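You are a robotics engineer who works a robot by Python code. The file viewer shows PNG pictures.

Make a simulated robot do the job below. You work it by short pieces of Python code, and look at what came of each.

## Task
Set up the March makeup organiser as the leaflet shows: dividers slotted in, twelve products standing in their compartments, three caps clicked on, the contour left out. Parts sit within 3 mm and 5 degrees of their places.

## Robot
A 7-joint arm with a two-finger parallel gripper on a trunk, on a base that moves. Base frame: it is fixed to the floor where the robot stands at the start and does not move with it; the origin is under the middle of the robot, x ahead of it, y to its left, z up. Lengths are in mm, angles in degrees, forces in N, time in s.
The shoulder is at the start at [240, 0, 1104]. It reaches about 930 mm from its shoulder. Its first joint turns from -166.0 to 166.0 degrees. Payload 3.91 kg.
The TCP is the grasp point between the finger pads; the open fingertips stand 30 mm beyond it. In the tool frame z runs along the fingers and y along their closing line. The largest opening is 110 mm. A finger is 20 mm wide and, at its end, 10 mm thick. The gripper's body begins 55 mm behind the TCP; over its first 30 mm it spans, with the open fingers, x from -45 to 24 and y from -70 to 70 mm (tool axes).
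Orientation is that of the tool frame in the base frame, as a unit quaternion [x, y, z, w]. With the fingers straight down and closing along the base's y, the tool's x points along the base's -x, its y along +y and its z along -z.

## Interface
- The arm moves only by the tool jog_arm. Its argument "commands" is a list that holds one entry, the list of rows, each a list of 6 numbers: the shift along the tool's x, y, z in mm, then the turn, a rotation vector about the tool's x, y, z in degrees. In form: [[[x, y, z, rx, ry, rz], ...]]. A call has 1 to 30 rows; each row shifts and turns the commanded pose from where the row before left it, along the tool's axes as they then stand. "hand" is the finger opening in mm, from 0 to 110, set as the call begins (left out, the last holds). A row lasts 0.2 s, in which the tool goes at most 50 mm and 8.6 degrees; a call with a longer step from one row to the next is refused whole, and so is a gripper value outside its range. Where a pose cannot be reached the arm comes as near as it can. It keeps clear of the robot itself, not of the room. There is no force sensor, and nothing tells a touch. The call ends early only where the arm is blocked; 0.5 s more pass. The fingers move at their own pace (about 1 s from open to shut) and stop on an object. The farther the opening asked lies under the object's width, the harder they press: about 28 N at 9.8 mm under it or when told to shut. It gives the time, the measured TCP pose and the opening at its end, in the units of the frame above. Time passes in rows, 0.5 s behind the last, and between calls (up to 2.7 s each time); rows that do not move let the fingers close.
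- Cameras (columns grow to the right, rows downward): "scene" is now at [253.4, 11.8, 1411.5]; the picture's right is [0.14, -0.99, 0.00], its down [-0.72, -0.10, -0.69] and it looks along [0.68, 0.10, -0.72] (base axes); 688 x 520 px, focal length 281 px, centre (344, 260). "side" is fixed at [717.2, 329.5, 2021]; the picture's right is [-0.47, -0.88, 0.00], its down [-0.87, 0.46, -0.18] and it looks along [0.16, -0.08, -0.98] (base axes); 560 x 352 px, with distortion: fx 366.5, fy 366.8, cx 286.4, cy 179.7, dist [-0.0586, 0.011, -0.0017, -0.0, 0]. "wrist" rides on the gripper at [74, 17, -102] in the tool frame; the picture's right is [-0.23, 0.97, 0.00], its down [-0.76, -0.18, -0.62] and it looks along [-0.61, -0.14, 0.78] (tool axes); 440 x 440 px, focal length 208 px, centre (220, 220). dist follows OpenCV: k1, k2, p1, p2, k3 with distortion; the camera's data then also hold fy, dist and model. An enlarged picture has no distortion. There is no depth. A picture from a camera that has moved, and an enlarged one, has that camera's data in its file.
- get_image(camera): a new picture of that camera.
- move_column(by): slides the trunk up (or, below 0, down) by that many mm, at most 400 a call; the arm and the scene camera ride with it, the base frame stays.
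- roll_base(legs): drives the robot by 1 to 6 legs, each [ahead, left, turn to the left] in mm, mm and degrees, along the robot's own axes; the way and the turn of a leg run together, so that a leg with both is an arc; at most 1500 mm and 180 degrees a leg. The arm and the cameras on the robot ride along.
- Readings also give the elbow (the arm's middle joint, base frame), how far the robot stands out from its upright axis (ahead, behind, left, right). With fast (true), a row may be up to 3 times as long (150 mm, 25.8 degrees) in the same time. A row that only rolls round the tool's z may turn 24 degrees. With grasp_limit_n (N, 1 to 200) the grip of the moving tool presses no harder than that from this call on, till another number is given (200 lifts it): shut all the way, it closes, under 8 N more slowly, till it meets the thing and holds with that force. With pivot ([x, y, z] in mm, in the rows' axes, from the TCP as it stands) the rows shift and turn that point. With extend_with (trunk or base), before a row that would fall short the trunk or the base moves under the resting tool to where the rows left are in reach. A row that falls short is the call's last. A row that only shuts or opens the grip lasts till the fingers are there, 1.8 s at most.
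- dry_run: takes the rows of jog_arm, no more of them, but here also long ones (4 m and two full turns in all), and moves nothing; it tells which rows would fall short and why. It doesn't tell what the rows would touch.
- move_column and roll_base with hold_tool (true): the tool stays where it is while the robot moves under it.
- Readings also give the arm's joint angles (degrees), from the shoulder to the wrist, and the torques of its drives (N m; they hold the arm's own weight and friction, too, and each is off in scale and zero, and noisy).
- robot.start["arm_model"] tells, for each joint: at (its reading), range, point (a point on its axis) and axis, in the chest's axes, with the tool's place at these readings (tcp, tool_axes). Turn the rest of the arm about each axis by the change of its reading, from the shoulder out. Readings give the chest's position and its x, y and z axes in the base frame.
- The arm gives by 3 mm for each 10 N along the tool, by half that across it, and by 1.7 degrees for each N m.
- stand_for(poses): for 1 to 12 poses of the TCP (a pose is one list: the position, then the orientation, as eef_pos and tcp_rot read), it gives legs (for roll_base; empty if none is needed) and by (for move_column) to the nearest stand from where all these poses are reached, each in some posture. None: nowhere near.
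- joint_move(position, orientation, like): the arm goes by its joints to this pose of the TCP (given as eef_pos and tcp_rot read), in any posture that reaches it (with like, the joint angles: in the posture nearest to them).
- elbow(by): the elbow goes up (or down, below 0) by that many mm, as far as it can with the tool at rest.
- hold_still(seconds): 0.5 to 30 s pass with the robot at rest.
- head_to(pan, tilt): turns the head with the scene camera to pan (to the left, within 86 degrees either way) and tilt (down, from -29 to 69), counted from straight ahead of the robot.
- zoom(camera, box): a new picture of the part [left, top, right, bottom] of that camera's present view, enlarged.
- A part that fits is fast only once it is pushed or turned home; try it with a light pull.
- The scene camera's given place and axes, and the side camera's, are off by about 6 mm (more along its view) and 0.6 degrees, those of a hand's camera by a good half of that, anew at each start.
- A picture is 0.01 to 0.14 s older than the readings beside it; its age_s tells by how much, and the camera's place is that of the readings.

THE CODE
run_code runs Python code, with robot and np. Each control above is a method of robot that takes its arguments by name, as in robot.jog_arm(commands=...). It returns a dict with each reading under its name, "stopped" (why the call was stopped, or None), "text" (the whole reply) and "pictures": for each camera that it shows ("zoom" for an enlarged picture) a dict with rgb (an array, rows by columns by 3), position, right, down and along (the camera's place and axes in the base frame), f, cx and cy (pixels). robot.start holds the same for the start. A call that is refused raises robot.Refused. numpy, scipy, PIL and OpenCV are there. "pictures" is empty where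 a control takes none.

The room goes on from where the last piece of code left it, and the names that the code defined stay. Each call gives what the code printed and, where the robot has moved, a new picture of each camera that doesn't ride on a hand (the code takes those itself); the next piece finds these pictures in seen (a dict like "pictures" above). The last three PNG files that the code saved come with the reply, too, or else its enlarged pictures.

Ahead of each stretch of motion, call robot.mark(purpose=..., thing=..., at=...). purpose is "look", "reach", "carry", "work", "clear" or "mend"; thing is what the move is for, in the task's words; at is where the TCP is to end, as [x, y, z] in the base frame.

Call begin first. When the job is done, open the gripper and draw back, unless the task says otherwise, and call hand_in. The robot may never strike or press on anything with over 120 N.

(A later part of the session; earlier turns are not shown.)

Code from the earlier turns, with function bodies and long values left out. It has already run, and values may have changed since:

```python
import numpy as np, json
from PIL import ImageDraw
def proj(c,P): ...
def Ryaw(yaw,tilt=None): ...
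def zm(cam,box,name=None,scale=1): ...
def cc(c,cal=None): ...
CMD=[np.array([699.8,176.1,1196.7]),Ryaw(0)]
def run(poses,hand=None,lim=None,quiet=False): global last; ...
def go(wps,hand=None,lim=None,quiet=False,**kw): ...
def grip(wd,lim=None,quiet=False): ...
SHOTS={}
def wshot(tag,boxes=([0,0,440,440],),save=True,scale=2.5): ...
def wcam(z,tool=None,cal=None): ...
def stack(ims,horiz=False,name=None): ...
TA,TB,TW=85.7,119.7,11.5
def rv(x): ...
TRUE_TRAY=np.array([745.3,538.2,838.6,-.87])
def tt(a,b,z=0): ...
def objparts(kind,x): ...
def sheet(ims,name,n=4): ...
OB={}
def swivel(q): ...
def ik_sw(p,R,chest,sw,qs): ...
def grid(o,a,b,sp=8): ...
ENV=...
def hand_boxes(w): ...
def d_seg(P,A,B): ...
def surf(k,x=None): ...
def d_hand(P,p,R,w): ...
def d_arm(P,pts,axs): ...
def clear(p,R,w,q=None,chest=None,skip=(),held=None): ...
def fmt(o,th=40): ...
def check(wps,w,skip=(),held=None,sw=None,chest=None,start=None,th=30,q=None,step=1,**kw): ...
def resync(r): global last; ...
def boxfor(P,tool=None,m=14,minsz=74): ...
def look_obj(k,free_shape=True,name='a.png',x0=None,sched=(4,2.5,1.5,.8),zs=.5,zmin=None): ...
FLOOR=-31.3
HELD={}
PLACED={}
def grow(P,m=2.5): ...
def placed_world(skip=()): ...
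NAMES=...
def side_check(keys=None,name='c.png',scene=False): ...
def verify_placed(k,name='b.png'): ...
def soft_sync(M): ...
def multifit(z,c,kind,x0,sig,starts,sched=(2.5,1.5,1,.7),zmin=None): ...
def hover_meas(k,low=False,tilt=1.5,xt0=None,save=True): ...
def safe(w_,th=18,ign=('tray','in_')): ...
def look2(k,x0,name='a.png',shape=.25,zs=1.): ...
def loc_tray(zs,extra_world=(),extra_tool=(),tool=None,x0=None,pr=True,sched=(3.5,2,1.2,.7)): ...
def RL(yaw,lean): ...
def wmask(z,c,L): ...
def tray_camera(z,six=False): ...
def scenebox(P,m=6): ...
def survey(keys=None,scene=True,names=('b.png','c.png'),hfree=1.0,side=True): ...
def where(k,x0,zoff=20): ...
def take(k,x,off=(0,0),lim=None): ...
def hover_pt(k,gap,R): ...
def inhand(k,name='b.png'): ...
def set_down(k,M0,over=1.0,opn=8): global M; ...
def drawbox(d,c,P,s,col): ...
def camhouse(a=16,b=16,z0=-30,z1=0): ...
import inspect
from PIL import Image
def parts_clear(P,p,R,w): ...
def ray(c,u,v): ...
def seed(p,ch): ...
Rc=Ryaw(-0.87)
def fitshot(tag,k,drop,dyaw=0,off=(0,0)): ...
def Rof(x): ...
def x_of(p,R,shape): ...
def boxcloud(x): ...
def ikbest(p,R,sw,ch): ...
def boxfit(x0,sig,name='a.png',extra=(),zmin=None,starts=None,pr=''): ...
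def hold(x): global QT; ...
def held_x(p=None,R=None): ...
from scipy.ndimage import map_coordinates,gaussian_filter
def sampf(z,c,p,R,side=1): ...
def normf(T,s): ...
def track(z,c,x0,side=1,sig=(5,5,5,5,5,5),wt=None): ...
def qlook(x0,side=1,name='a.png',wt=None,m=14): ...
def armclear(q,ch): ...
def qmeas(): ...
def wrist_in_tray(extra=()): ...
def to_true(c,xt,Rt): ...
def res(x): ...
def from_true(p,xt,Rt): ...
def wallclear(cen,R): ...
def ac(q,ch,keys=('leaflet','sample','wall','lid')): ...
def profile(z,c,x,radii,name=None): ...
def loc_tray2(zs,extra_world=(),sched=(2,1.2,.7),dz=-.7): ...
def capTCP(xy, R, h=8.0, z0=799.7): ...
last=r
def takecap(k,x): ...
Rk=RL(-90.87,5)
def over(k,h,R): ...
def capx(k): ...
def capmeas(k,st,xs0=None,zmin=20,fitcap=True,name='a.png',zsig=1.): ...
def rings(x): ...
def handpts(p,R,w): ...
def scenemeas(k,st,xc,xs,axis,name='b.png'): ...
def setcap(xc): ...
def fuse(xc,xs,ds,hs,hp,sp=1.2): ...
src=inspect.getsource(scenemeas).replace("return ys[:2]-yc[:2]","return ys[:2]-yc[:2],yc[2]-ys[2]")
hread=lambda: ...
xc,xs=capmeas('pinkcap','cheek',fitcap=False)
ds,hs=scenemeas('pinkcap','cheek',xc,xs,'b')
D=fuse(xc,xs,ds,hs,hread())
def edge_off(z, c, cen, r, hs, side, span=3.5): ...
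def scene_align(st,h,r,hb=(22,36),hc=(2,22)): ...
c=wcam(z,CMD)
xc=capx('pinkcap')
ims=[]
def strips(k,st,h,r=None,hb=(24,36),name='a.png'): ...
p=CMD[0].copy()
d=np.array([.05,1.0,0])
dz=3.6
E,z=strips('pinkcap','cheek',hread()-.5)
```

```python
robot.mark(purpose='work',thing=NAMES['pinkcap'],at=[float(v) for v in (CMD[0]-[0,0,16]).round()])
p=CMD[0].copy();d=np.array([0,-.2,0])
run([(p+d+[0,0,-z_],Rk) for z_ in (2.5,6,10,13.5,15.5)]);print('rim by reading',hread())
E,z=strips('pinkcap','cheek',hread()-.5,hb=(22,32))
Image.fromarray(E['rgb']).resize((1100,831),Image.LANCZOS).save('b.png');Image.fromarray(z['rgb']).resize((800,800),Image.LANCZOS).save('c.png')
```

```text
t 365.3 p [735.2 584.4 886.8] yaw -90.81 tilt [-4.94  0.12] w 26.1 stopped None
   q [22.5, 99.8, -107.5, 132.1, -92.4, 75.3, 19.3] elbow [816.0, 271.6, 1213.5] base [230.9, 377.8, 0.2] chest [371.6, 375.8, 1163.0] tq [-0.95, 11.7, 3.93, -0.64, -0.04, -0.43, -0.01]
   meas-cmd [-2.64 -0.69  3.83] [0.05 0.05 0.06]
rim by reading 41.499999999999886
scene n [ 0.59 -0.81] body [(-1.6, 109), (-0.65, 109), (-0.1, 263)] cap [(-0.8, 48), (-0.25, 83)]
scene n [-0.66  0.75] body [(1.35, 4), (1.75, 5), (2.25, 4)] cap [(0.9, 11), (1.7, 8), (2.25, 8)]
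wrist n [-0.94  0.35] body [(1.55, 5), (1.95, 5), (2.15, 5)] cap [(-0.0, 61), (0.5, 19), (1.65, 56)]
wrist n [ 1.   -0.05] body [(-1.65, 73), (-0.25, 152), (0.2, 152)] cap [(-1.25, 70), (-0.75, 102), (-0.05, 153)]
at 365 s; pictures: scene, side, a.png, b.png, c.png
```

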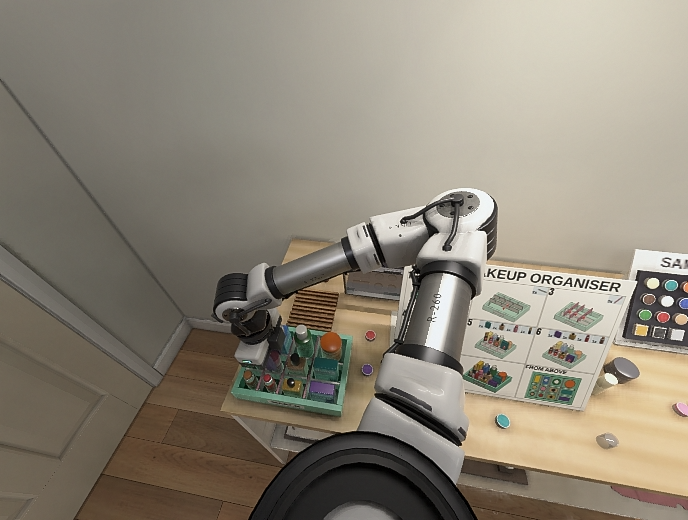

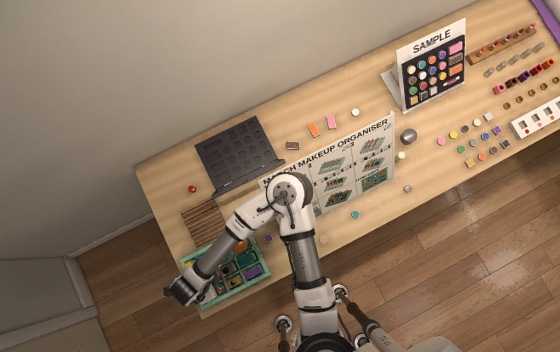

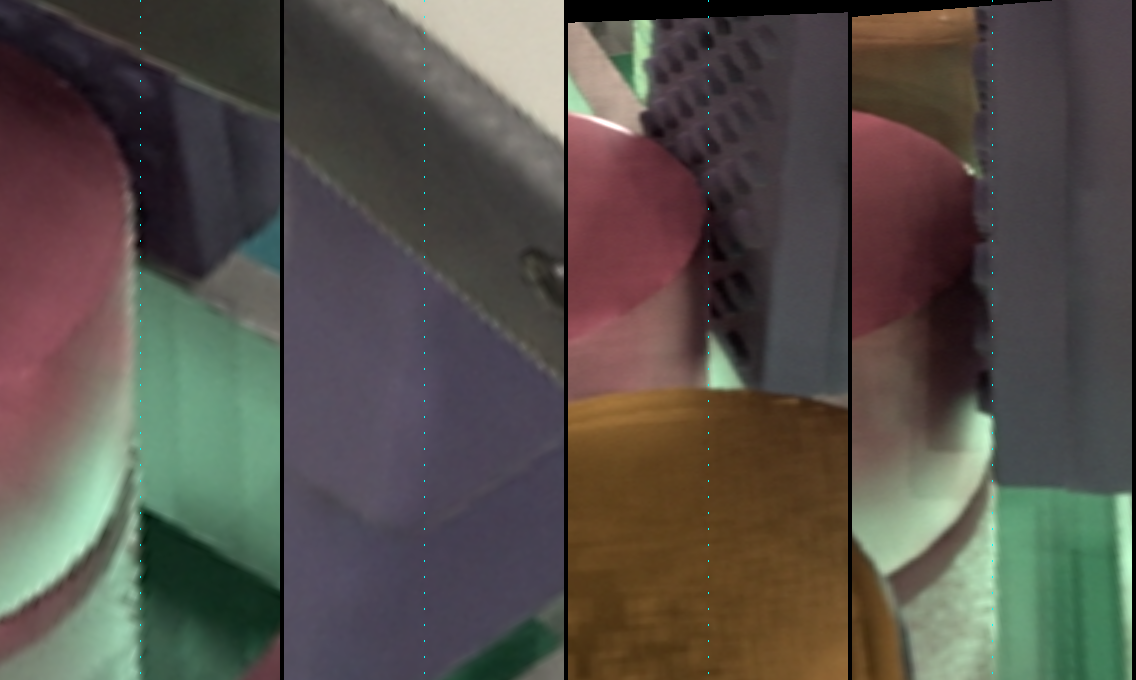

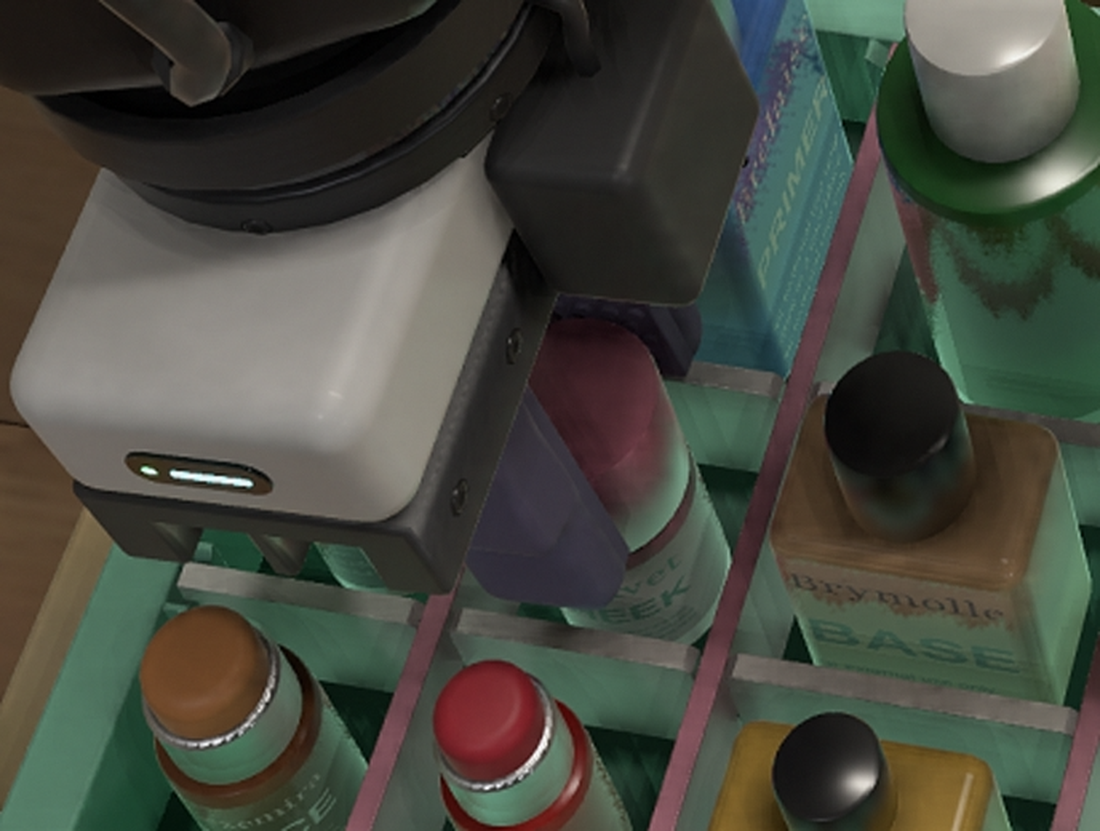

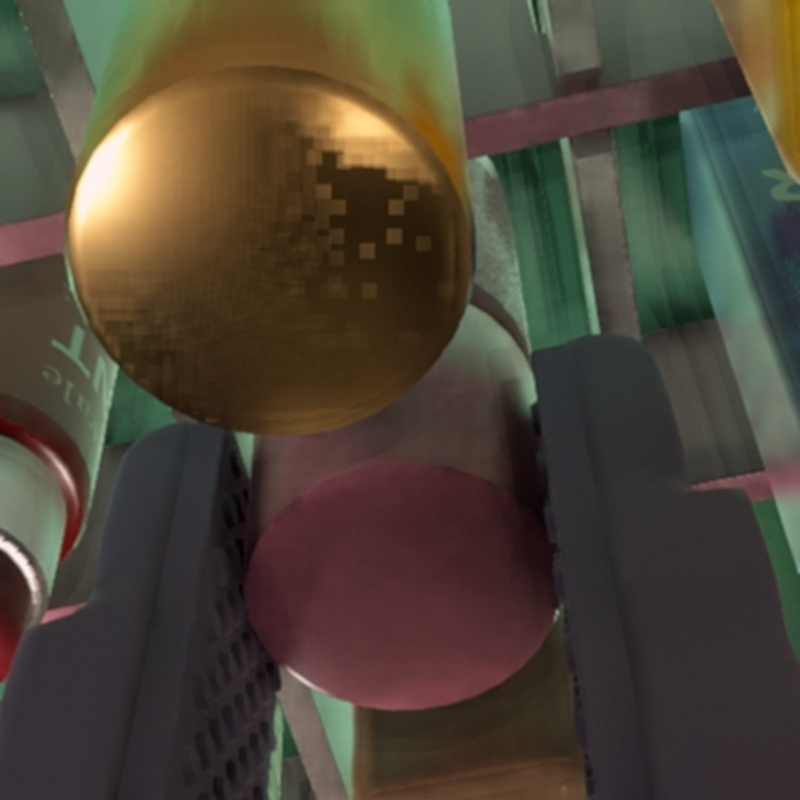

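```python
p=CMD[0].copy()
run([(p+[0,0,-z_],Rk) for z_ in (2.2,4.5)]);print('rim by reading',hread())
E,z=strips('pinkcap','cheek',hread()-.5,hb=(22,32))
Image.fromarray(E['rgb']).resize((1100,831),Image.LANCZOS).save('b.png');Image.fromarray(z['rgb']).resize((800,800),Image.LANCZOS).save('c.png')
```

```text
t 366.0 p [735.2 584.6 886.7] yaw -90.74 tilt [-5.18  0.19] w 26.1 stopped None
   q [22.3, 99.7, -107.6, 131.9, -92.5, 75.4, 19.3] elbow [814.7, 272.7, 1212.6] base [230.9, 377.8, 0.2] chest [370.8, 373.6, 1162.8] tq [-2.11, 10.12, 0.72, -0.95, -0.17, -0.83, 0.0]
   meas-cmd [-2.64 -0.49  8.23] [-0.19  0.13  0.13]
rim by reading 41.39999999999998
scene n [ 0.59 -0.81] body [(-2.1, 98), (-1.7, 107), (-0.2, 289)] cap [(-0.85, 50), (-0.25, 80)]
scene n [-0.66  0.76] body [(1.05, 4), (1.45, 4), (2.05, 4)] cap [(0.95, 9), (1.55, 9), (2.25, 9)]
wrist n [-0.94  0.35] body [(1.5, 6), (1.9, 9), (2.25, 5)] cap [(1.05, 16), (1.7, 11), (2.3, 8)]
wrist n [ 1.   -0.05] body [(-1.65, 81), (-0.3, 154), (0.15, 155)] cap [(-1.2, 71), (-0.75, 106), (-0.05, 158)]
at 366 s; pictures: scene, side, a.png, b.png, c.png
```

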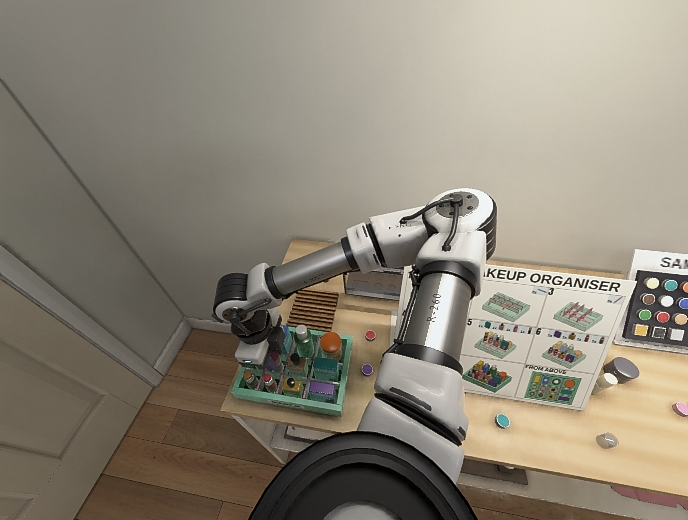

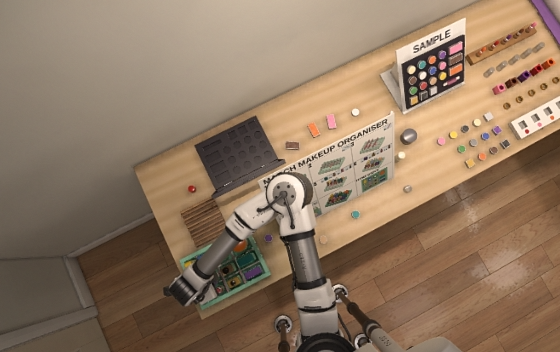

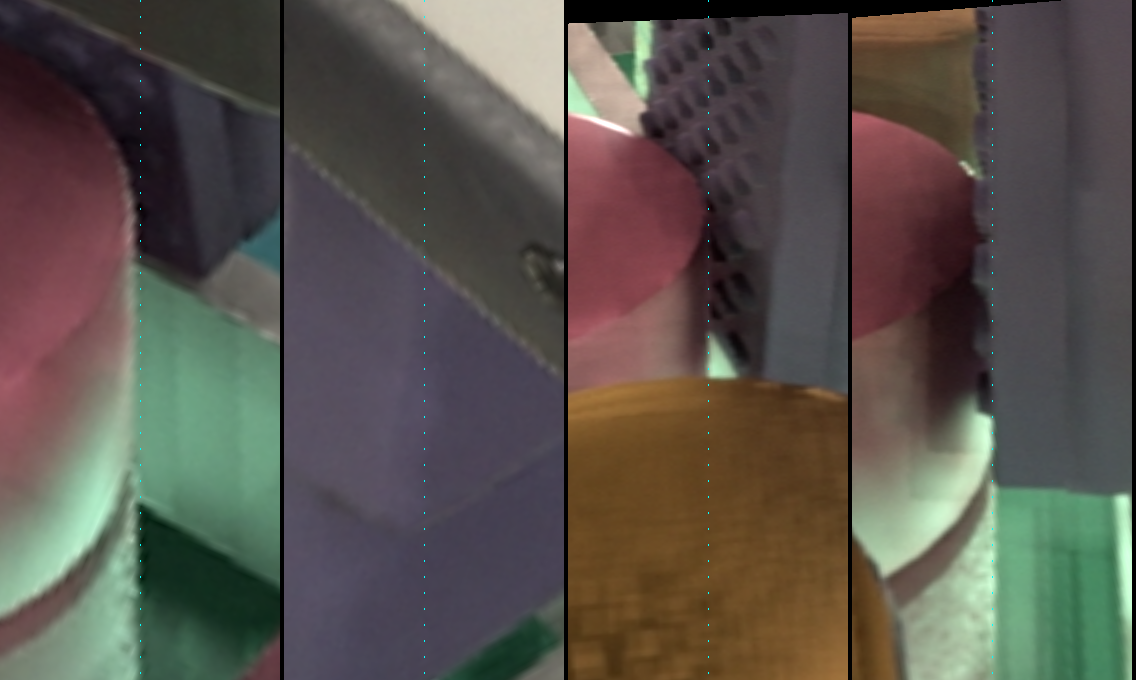

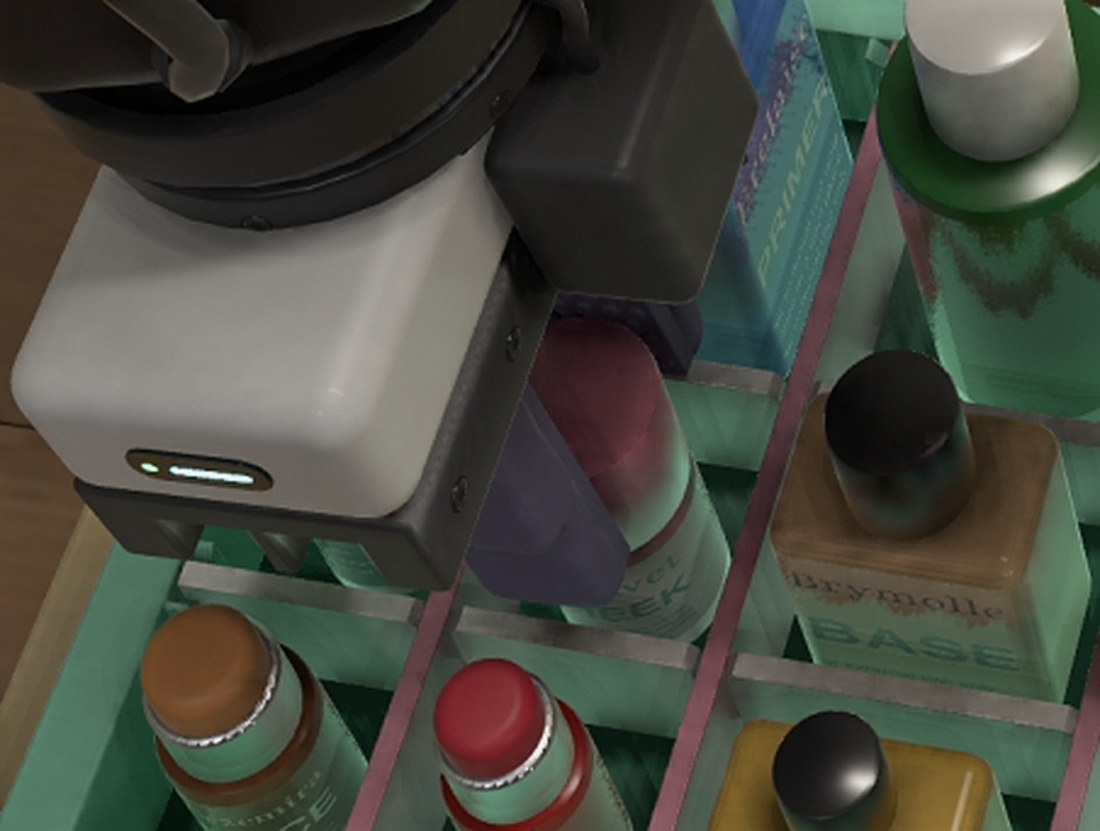

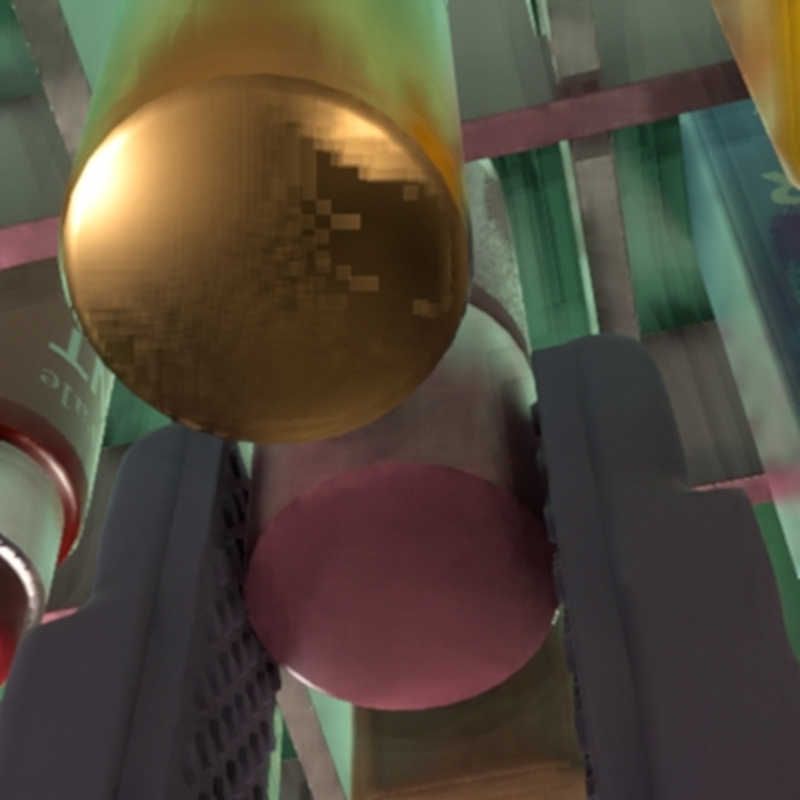

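```python
p=CMD[0].copy();pSeat=p+[0,0,7.5]
run([(p+[0,0,z_],Rk) for z_ in (5,10,13)]);print('rim by reading',hread())
E,z=strips('pinkcap','cheek',41,hb=(24,34))
Image.fromarray(E['rgb']).resize((1100,831),Image.LANCZOS).save('b.png');Image.fromarray(z['rgb']).resize((800,800),Image.LANCZOS).save('c.png')
```

```text
t 366.8 p [736.2 585.  892.7] yaw -90.74 tilt [-4.94  0.27] w 26.1 stopped None
   q [22.8, 100.2, -106.7, 132.2, -91.6, 75.5, 19.0] elbow [813.9, 268.1, 1215.3] base [231.0, 377.8, 0.2] chest [372.9, 375.0, 1162.0] tq [0.35, 13.17, 6.77, -0.54, 0.08, 0.14, -0.07]
   meas-cmd [-1.64 -0.09  1.23] [0.06 0.21 0.13]
rim by reading 47.39999999999998
scene n [ 0.59 -0.81] body [(-0.4, 252)] cap [(-0.95, 48), (-0.45, 88)]
scene n [-0.66  0.75] body [(1.55, 3), (1.95, 3), (2.15, 3)] cap [(0.3, 10), (1.8, 3), (2.3, 4)]
wrist n [-0.94  0.35] body [(1.4, 5), (1.75, 5), (2.1, 5)] cap [(-0.6, 52), (-0.0, 166), (1.85, 90)]
wrist n [ 1.   -0.05] body [(-1.6, 67), (-0.3, 143), (0.15, 175)] cap [(-1.2, 57), (-0.75, 82), (-0.05, 154)]
at 367 s; pictures: scene, side, a.png, b.png, c.png
```

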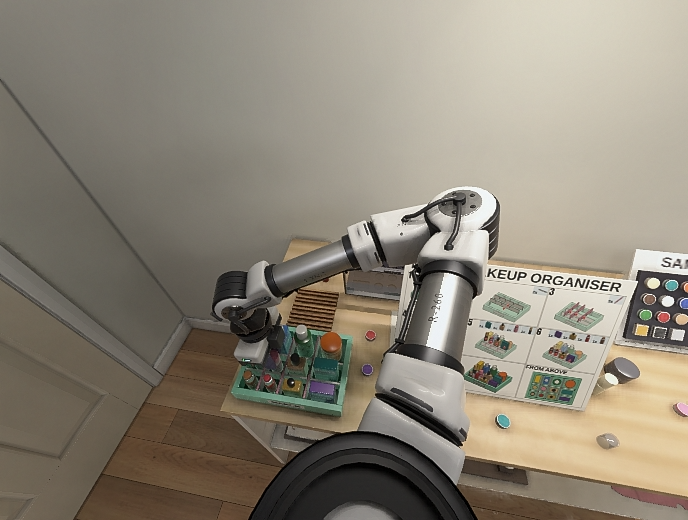

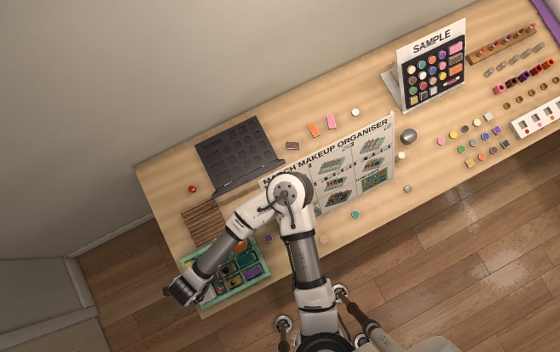

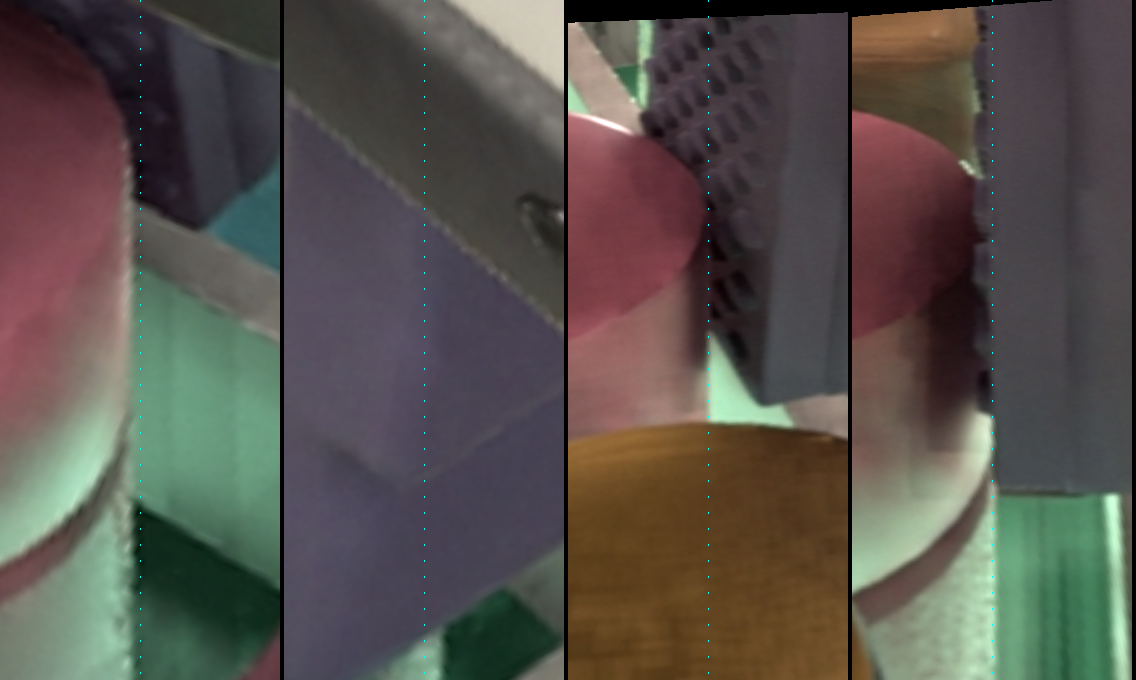

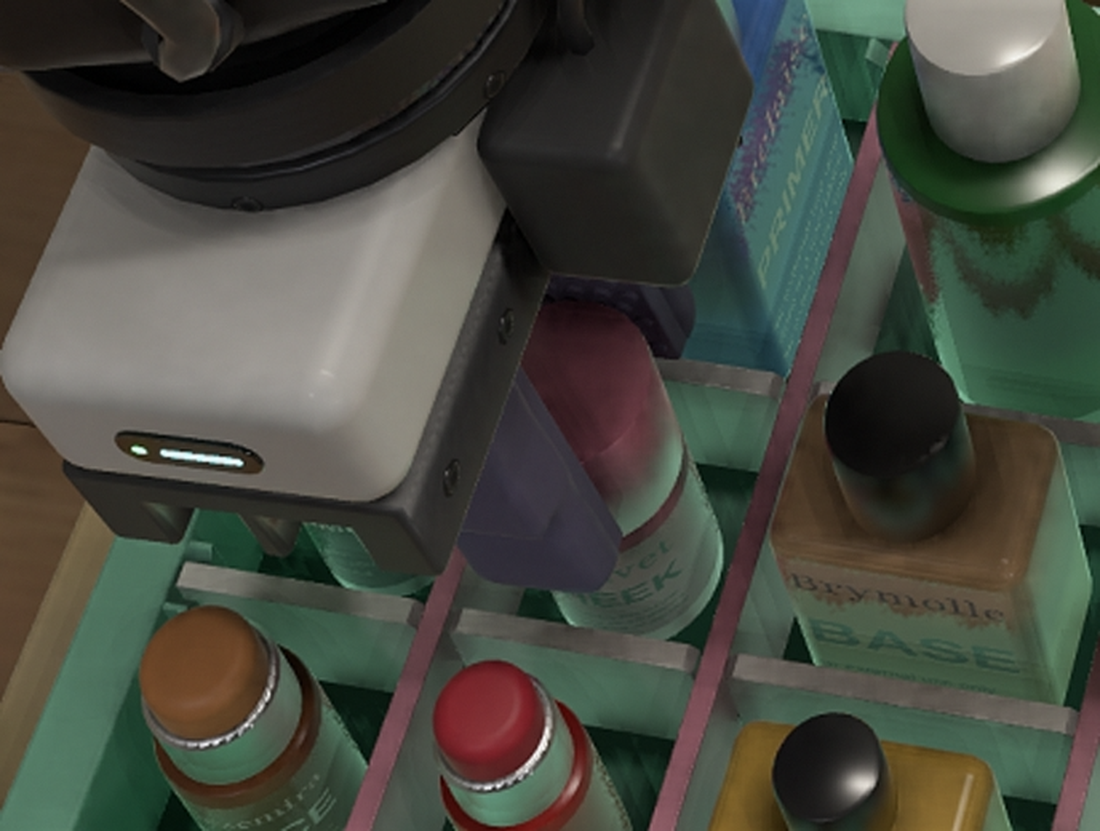

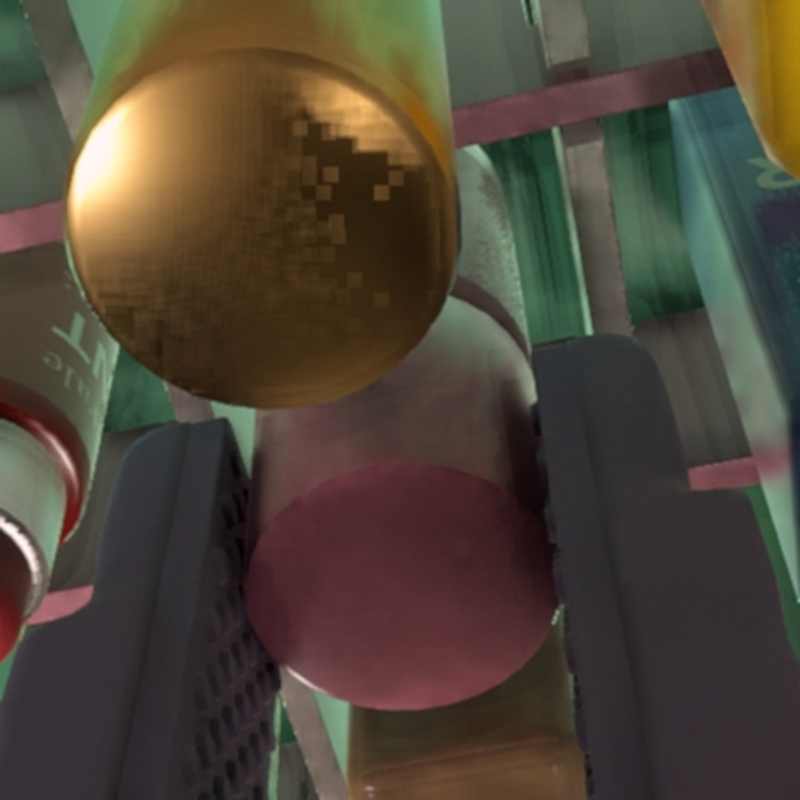

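```python
p=CMD[0].copy()
run([(p+[0,-.5,-3],Rk),(p+[0,-.6,-6.6],Rk)]);print('rim by reading',hread())
robot.mark(purpose='clear',thing=NAMES['pinkcap'],at=[float(v) for v in (CMD[0]+[0,0,70]).round()])
grip(31)
E,z=strips('pinkcap','cheek',41,hb=(22,32))
Image.fromarray(E['rgb']).resize((1100,831),Image.LANCZOS).save('b.png')
```

```text
t 367.5 p [737.  584.3 886.3] yaw -90.74 tilt [-5.1   0.28] w 26.1 stopped None
   q [22.5, 99.8, -107.4, 132.0, -92.3, 75.2, 19.1] elbow [815.6, 270.8, 1214.3] base [231.0, 377.8, 0.2] chest [372.7, 374.9, 1162.3] tq [-0.46, 11.95, 5.25, -0.99, -0.12, -0.22, 0.02]
   meas-cmd [-0.84 -0.19  1.43] [-0.1   0.21  0.13]
rim by reading 40.999999999999886
t 368.3 p [736.2 584.9 884.6] yaw -90.74 tilt [-5.1   0.28] w 31.1 stopped None
   q [22.4, 99.7, -107.7, 132.0, -92.6, 75.1, 19.3] elbow [814.0, 271.7, 1211.5] base [231.0, 377.8, 0.2] chest [373.0, 375.0, 1162.0] tq [-0.19, 13.1, 6.68, -0.34, 0.06, 0.07, -0.05]
   meas-cmd [-1.64  0.41 -0.27] [-0.1   0.21  0.13]
scene n [ 0.59 -0.81] body [(-1.8, 111), (-0.15, 281)] cap [(-0.8, 47), (-0.25, 77), (1.9, 24)]
scene n [-0.66  0.75] body [(0.15, 7), (1.3, 8), (1.7, 6)] cap [(1.05, 13), (1.65, 12), (2.2, 12)]
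wrist n [-0.94  0.35] body [(1.25, 6), (1.8, 7), (2.3, 3)] cap [(0.75, 8), (1.65, 9), (2.2, 9)]
wrist n [ 1.   -0.05] body [(-1.1, 97), (-0.45, 139), (0.05, 224)] cap [(-1.25, 98), (-0.2, 284), (2.0, 100)]
at 368 s; pictures: scene, side, a.png, b.png
```

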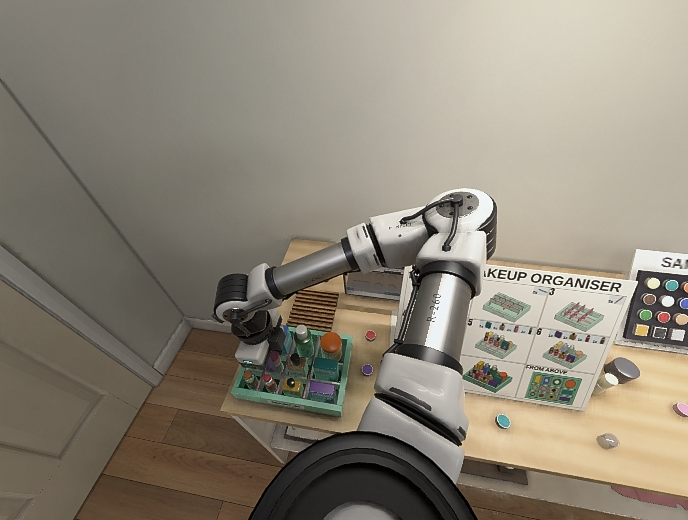

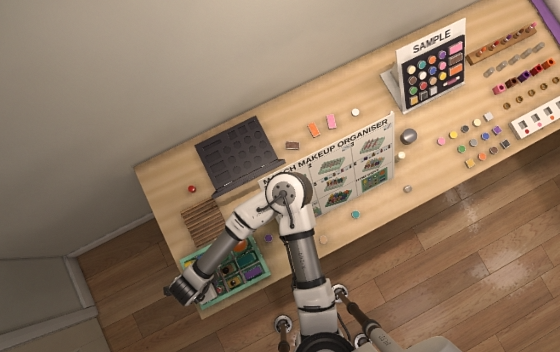

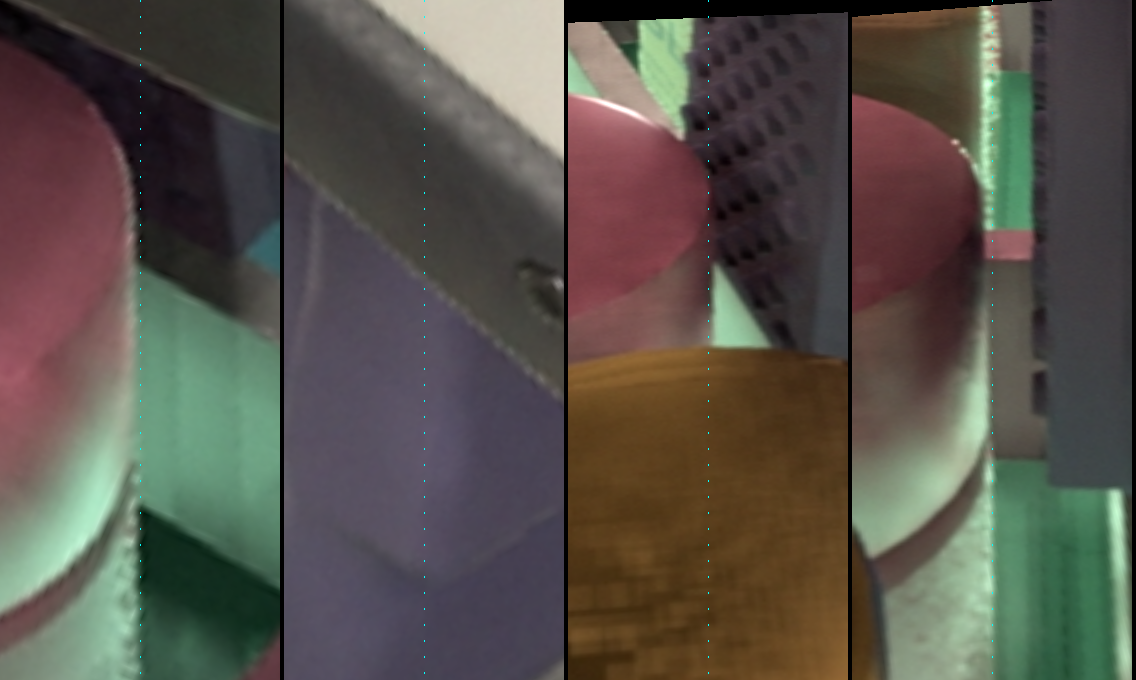

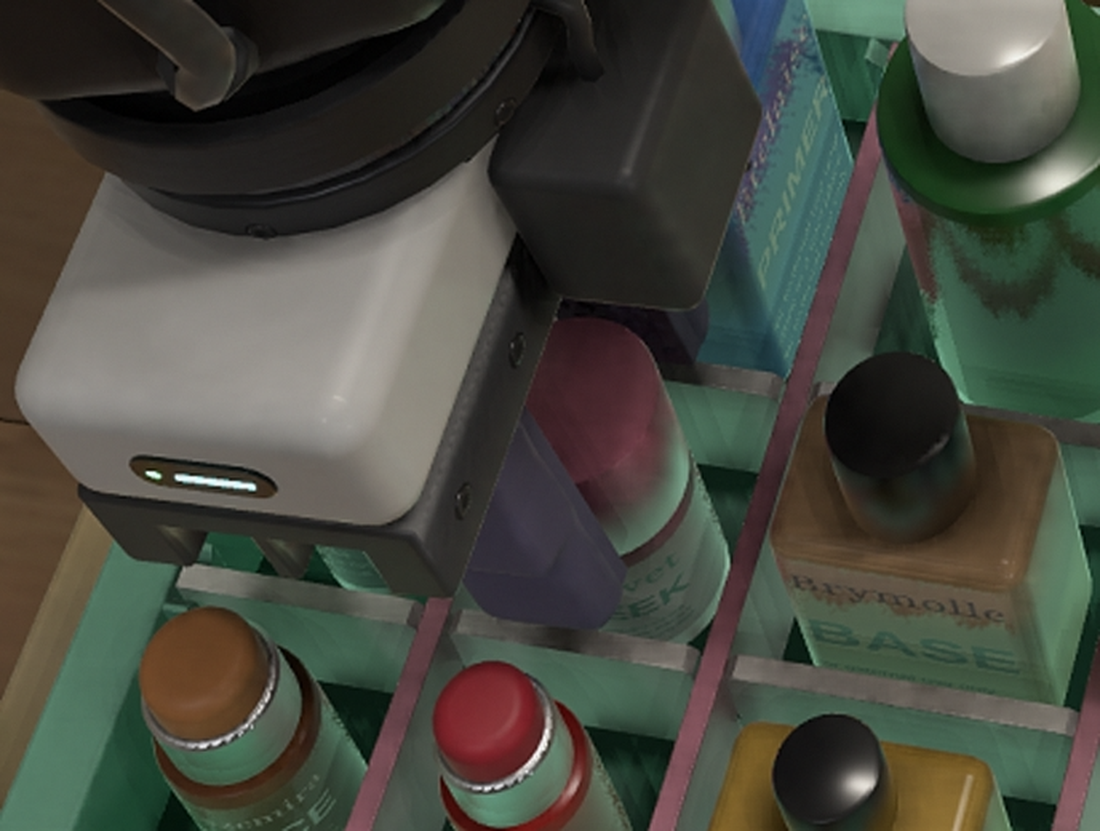

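```python
def capped(st,k):
    x=OB[k].copy();x[:3]=PLACED[st][:3]+[0,0,39.5];x[3:6]=0;ENV['in_'+st]=np.vstack([surf(st,PLACED[st]),surf(k,x)])
capped('cheek','pinkcap')
rc=OB['redcap'];Rrc=Ryaw(-15);pg=capTCP(rc,Rrc);p0=CMD[0].copy()
wp=[(p0+[0,0,75],Rk,25),([860,560,1010],RL(-55,2),60),([rc[0]-8,rc[1]+2,1010],Rrc,30),([rc[0],rc[1],975],Rrc)];kw=dict(acc=8,dec=10)
w=check(wp,31,skip=('in_cheek',),th=50,**kw);w=check(wp,31,skip=('in_cheek',),th=50,sw=3,**kw);assert safe(w,20)
robot.mark(purpose='reach',thing=NAMES['redcap'],at=[float(v) for v in pg.round()])
go(wp,**kw)
r=robot.elbow(by=95);last=r;qn=np.array(last['joint angles']);print('sw',swivel(qn),np.array(r['eef_pos'])-CMD[0])
x=look2('redcap',rc,'a.png',shape=.15)
E=zm('scene',scenebox(np.array([tt(a,b,z) for a in(TA,-TA) for b in(TB,-TB) for z in(0,60)])),'b.png',1.7)
```

```text
18 rows; sw 16 ikerr 0.0 qmin [  22.  100. -107.   86.  -92.   75. -108.] qmax [ 33. 107. -93. 133. -75.  82.  19.] {'hand-in_blue': 5, 'hand-in_red': 10, 'hand-in_sun': 19, 'hand-tray': 20, 'hand-in_base': 22, 'hand-in_masc': 23, 'hand-in_glow': 26, 'hand-in_brown': 29, 'hand-in_green': 30}
18 rows; sw 3 ikerr 0.0 qmin [  25.   88. -101.   87.  -97.   88. -107.] qmax [ 33.  96. -86. 133. -84.  93.  18.] {'hand-in_blue': 5, 'hand-in_red': 10, 'hand-in_sun': 19, 'hand-tray': 20, 'hand-in_base': 22, 'hand-in_masc': 23, 'hand-in_glow': 26, 'hand-in_brown': 29, 'hand-in_green': 30, 'arm-leaflet': 40}
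t 372.4 p [1022.2  523.1  975.3] yaw -14.95 tilt [-0.1   0.13] w 31.1 stopped None
   q [28.7, 96.0, -93.8, 87.2, -83.7, 86.7, -106.6] elbow [806.0, 234.9, 1197.5] base [231.0, 377.8, 0.2] chest [372.9, 375.0, 1162.2] tq [0.05, 18.45, 7.88, -1.15, -0.04, -0.12, -0.01]
   meas-cmd [-3.42 -1.4   0.3 ] [-0.1   0.13  0.05]
sw 30.84007681756446 [-3.72 -1.4   0.3 ]
redcap [1030.92  524.99  799.35    0.      0.      0.     21.66   26.87] score [56, 56, 55, 43, 8] obj-tool [   5.29    0.49 -175.65]
at 374 s; pictures: scene, side, a.png, b.png
```

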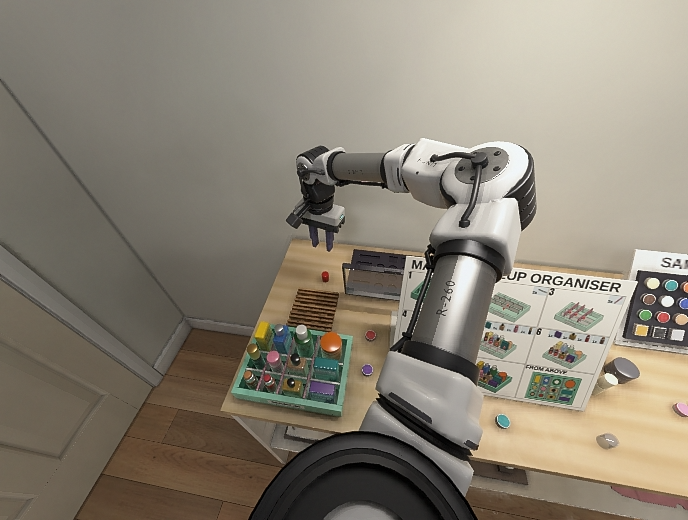

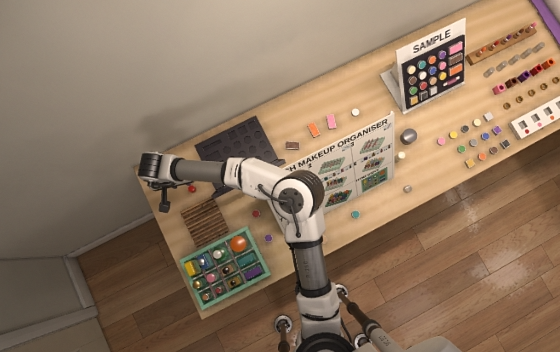

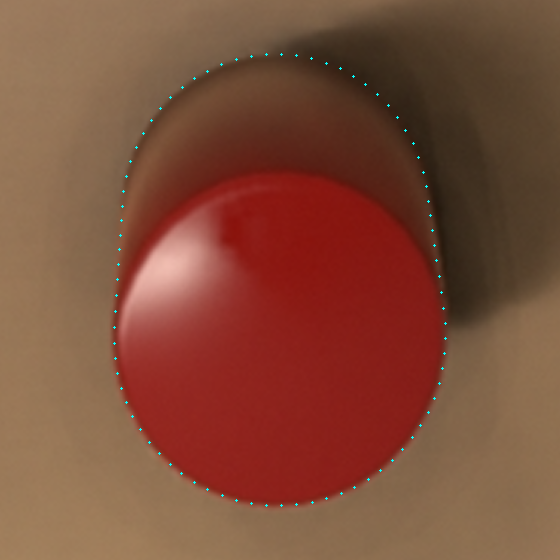

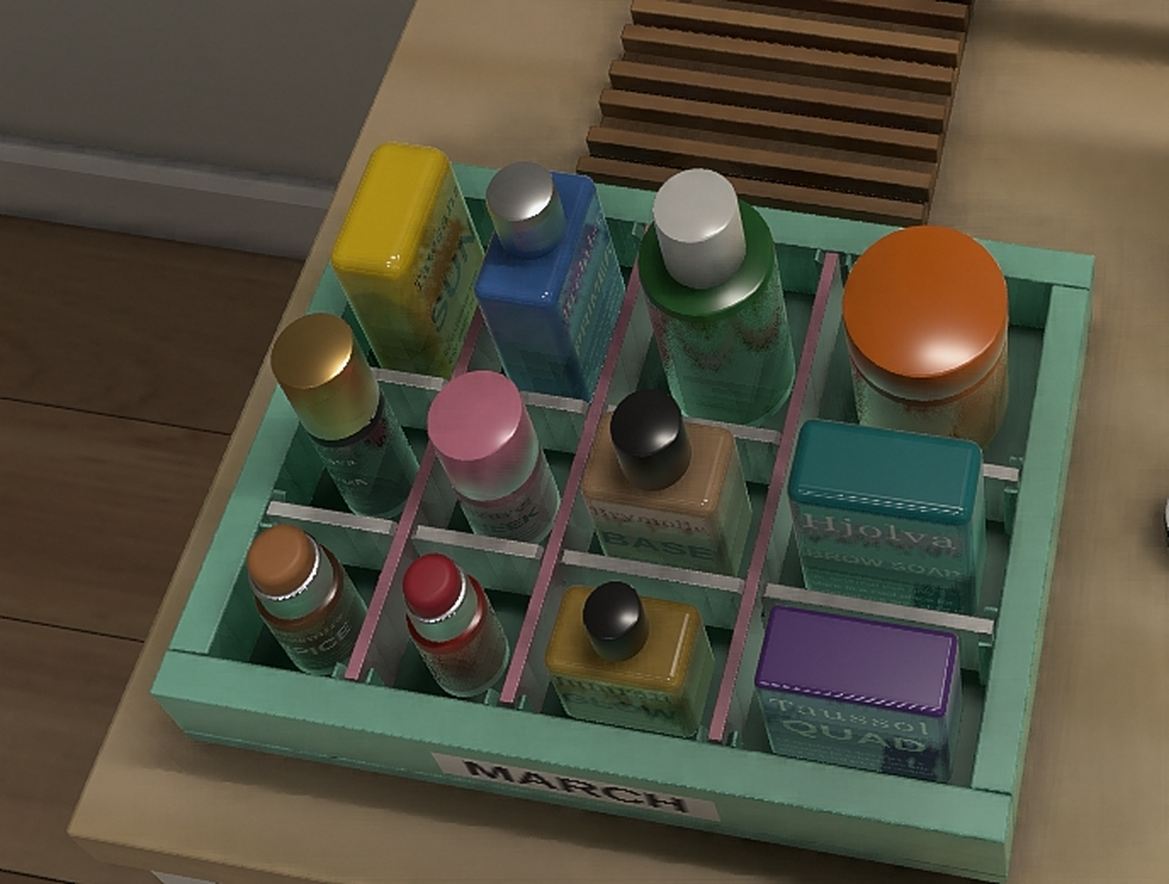

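```python
OB['redcap'][6:]=x[6:]
pg=capTCP(x[:2]+[-1.5,0],Rrc,z0=799.3)
wp=[(pg+[0,0,50],Rrc,15),(pg,Rrc)];kw=dict(v=38,acc=14,dec=7)
w=check(wp,36,skip=('redcap',),th=60,**kw);w=check(wp,36,skip=('redcap',),th=60,sw=swivel(qn)-8,**kw);assert safe(w,18)
go(wp,hand=36,**kw)
qn=np.array(last['joint angles']);print('sw',swivel(qn),ac(qn,np.array(last['chest position'])))
x=look2('redcap',x,'b.png',shape=.05);print(capTCP(x,Rrc,z0=x[2])-CMD[0])
assert np.linalg.norm((capTCP(x,Rrc,z0=x[2])-CMD[0]))<4.5
takecap('redcap',x)
hp=over('red',60.5+10,Rc);p0=CMD[0].copy()
wp=[(p0+[-3,3,130],Rrc,60),([860,565,1005],Ryaw(-6),60),([hp[0]+2,hp[1],1000],Rc,50),(hp,Rc)];kw=dict(acc=14,dec=8)
w=check(wp,22,held=HELD['cloud'],th=45,**kw);w=check(wp,22,held=HELD['cloud'],th=45,sw=swivel(qn)-5,**kw)
print(fmt(clear(over('red',40,Rc),Rc,22),25),fmt(clear(over('red',40,Rc),Rc,28),25))
```

```text
8 rows; sw 31 ikerr 0.0 qmin [  20.  100. -121.   82.  -74.   61. -111.] qmax [  24.  111. -113.   86.  -66.   70. -110.] {'arm-leaflet': 41, 'hand-lid': 44}
8 rows; sw 23 ikerr 0.0 qmin [  22.   96. -115.   82.  -80.   66. -109.] qmax [  26.  106. -106.   86.  -72.   75. -108.] {'arm-leaflet': 22, 'hand-lid': 44, 'arm-lid': 55}
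t 375.5 p [1025.3  525.3  839.1] yaw -15.06 tilt [-0.1   0.13] w 36.0 stopped None
   q [21.6, 97.7, -118.0, 82.4, -77.4, 63.8, -108.8] elbow [818.1, 271.9, 1194.7] base [231.0, 377.8, 0.2] chest [372.6, 374.7, 1163.5] tq [0.43, 20.8, 7.26, -2.13, -0.09, -0.13, 0.06]
   meas-cmd [-4.12  0.31  1.8 ] [-0.1   0.13 -0.06]
sw 26.63407582021232 {'leaflet': 30, 'sample': 536, 'wall': 106, 'lid': 57}
redcap [1027.79  523.51  798.62    0.      0.      0.     21.66   26.86] score [45, 45, 44, 6, 5] obj-tool [ -1.63  -1.49 -38.68]
[-1.63 -1.49 -0.68]
t 376.8 p [1025.9  523.6  837.3] yaw -15.06 tilt [-0.1   0.13] w 20.8 stopped None
   q [21.8, 97.7, -118.1, 82.7, -77.5, 63.7, -108.7] elbow [817.1, 273.8, 1197.1] base [231.0, 377.8, 0.2] chest [372.7, 374.7, 1163.4] tq [-0.03, 20.42, 7.11, -2.38, 0.0, -0.03, -0.03]
redcap [1027.09  523.82  799.22    0.      0.      0.     21.66   26.86] score [16, 15, 15, 15, 14] obj-tool [ -0.7    0.31 -37.39]
{'k': 'redcap', 'off': array([ 0.76,  0.12, 37.39]), 'axis': array([ 0.,  0., -1.]), 'w': 20.8, 'zread': 37.59999999999991} drop by camera 37.39
16 rows; sw 27 ikerr 0.0 qmin [  22.   98. -118.   83.  -89.   62. -109.] qmax [ 33. 117. -93. 141. -70.  72. -63.] {'held-in_red': 11, 'hand-in_red': 18, 'held-in_cheek': 19, 'hand-in_brown': 21, 'hand-in_cheek': 24, 'held-in_brown': 26, 'hand-in_glow': 29, 'hand-in_base': 29, 'hand-in_masc': 29, 'arm-leaflet': 35, 'held-in_glow': 35, 'held-in_base': 36, 'held-tray': 40, 'held-in_masc': 40, 'hand-lid': 43}
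16 rows; sw 22 ikerr 0.0 qmin [  23.   95. -114.   83.  -91.   67. -108.] qmax [ 33. 113. -91. 141. -73.  75. -63.] {'held-in_red': 11, 'hand-in_red': 18, 'held-in_cheek': 19, 'hand-in_brown': 21, 'arm-leaflet': 23, 'hand-in_cheek': 24, 'held-in_brown': 26, 'hand-in_glow': 29, 'hand-in_base': 29, 'hand-in_masc': 29, 'held-in_glow': 35, 'held-in_base': 36, 'held-tray': 40, 'held-in_masc': 40, 'hand-lid': 43}
{'hand-in_red': 2, 'hand-in_glow': 11, 'hand-in_brown': 12, 'hand-tray': 16, 'hand-in_cheek': 21, 'hand-in_base': 23} {'hand-in_red': 5, 'hand-in_glow': 8, 'hand-in_brown': 9, 'hand-tray': 16, 'hand-in_base': 21, 'hand-in_cheek': 22}
at 377 s; pictures: scene, side, b.png, a.png
```

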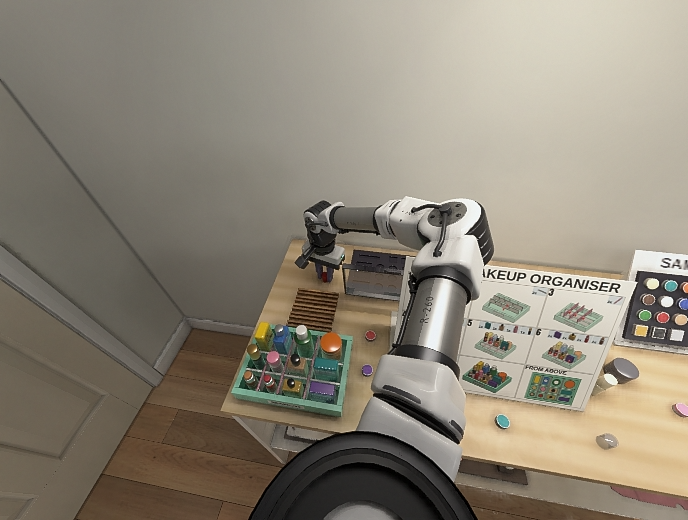

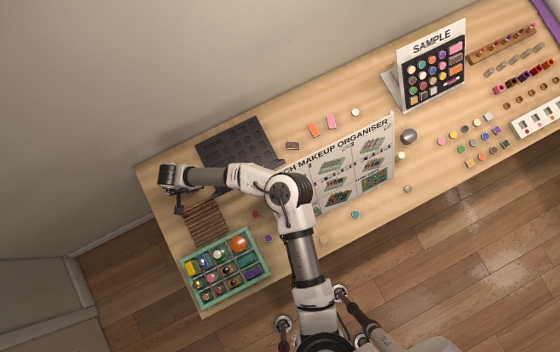

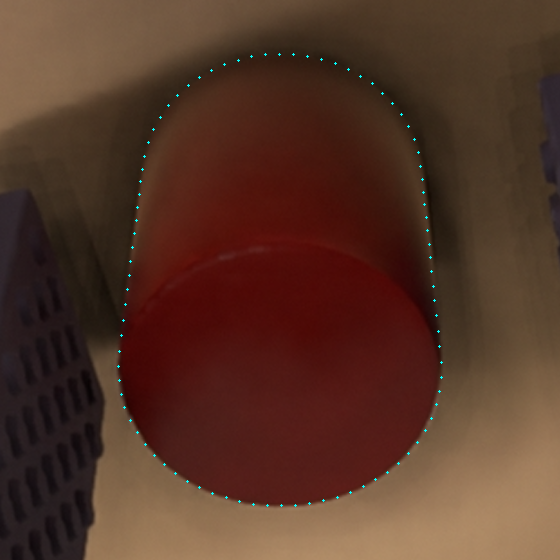

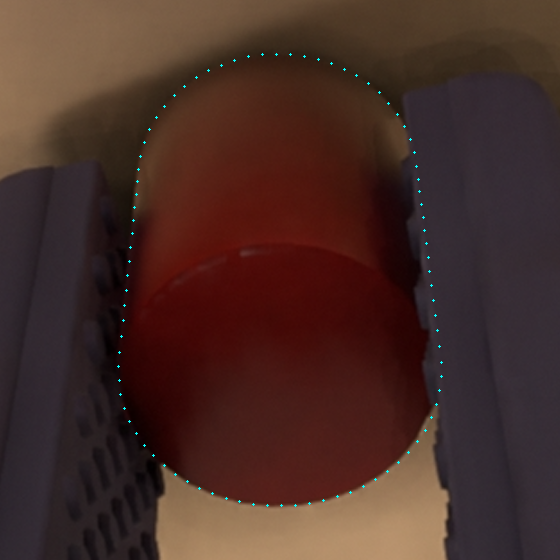

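```python
hp=over('red',60.5+10,Rc)+[1.8,.3,0]
wp=[(p0+[-3,3,130],Rrc,60),([860,565,1005],Ryaw(-6),60),([hp[0]+2,hp[1],1000],Rc,50),(hp,Rc)]
robot.mark(purpose='carry',thing=NAMES['redcap'],at=[float(v) for v in over('red',40,Rc).round()])
go(wp,**kw);assert last['gripper_width']>19
PLACED['red'][6:]=OB['red'][6:]
xc,xs=capmeas('redcap','red',name='b.png');setcap(xc);print('rim by reading',hread())
E,z=strips('redcap','red',hread(),hb=(22,36))
Image.fromarray(E['rgb']).resize((1100,831),Image.LANCZOS).save('c.png')
```

```text
t 380.3 p [692.7 583.3 915.5] yaw -1.03 tilt [ 0.23 -0.  ] w 20.8 stopped None
   q [24.8, 102.8, -103.5, 141.1, -92.5, 71.4, -63.5] elbow [804.8, 258.3, 1236.2] base [230.9, 377.8, 0.2] chest [371.1, 375.4, 1163.8] tq [-0.43, 12.56, 6.31, -0.6, -0.1, -0.1, 0.0]
   meas-cmd [-2.17 -0.46  0.31] [ 0.23 -0.   -0.16]
cap delta [-0.   -0.11 -0.03  0.    0.05 -0.07] [26, 25, 24]
stick [695.5  582.44 806.08] vs expected [ 1.05 -1.52 -0.38] [39, 39, 39, 21, 16]
stick - cap (xy) [ 1.39 -1.34] cap rim above stick foot 71.69 width 20.8
rim by reading 70.60000000000002
scene n [ 0.67 -0.74] body [(-0.25, 101), (-0.1, 105), (0.35, 208)] cap [(1.0, 11), (1.55, 13), (2.25, 8)]
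scene n [-0.73  0.69] body [(-2.2, 79), (-0.15, 88), (0.35, 191)] cap [(0.6, 43), (1.1, 129)]
wrist n [-0.37 -0.93] body [(-0.3, 46), (0.85, 119), (1.25, 67)] cap [(-0.0, 98), (0.7, 130), (1.65, 88)]
wrist n [0.09 1.  ] body [(-1.3, 151), (-0.8, 110)] cap [(-0.45, 99)]
at 380 s; pictures: scene, side, b.png, a.png, c.png
```

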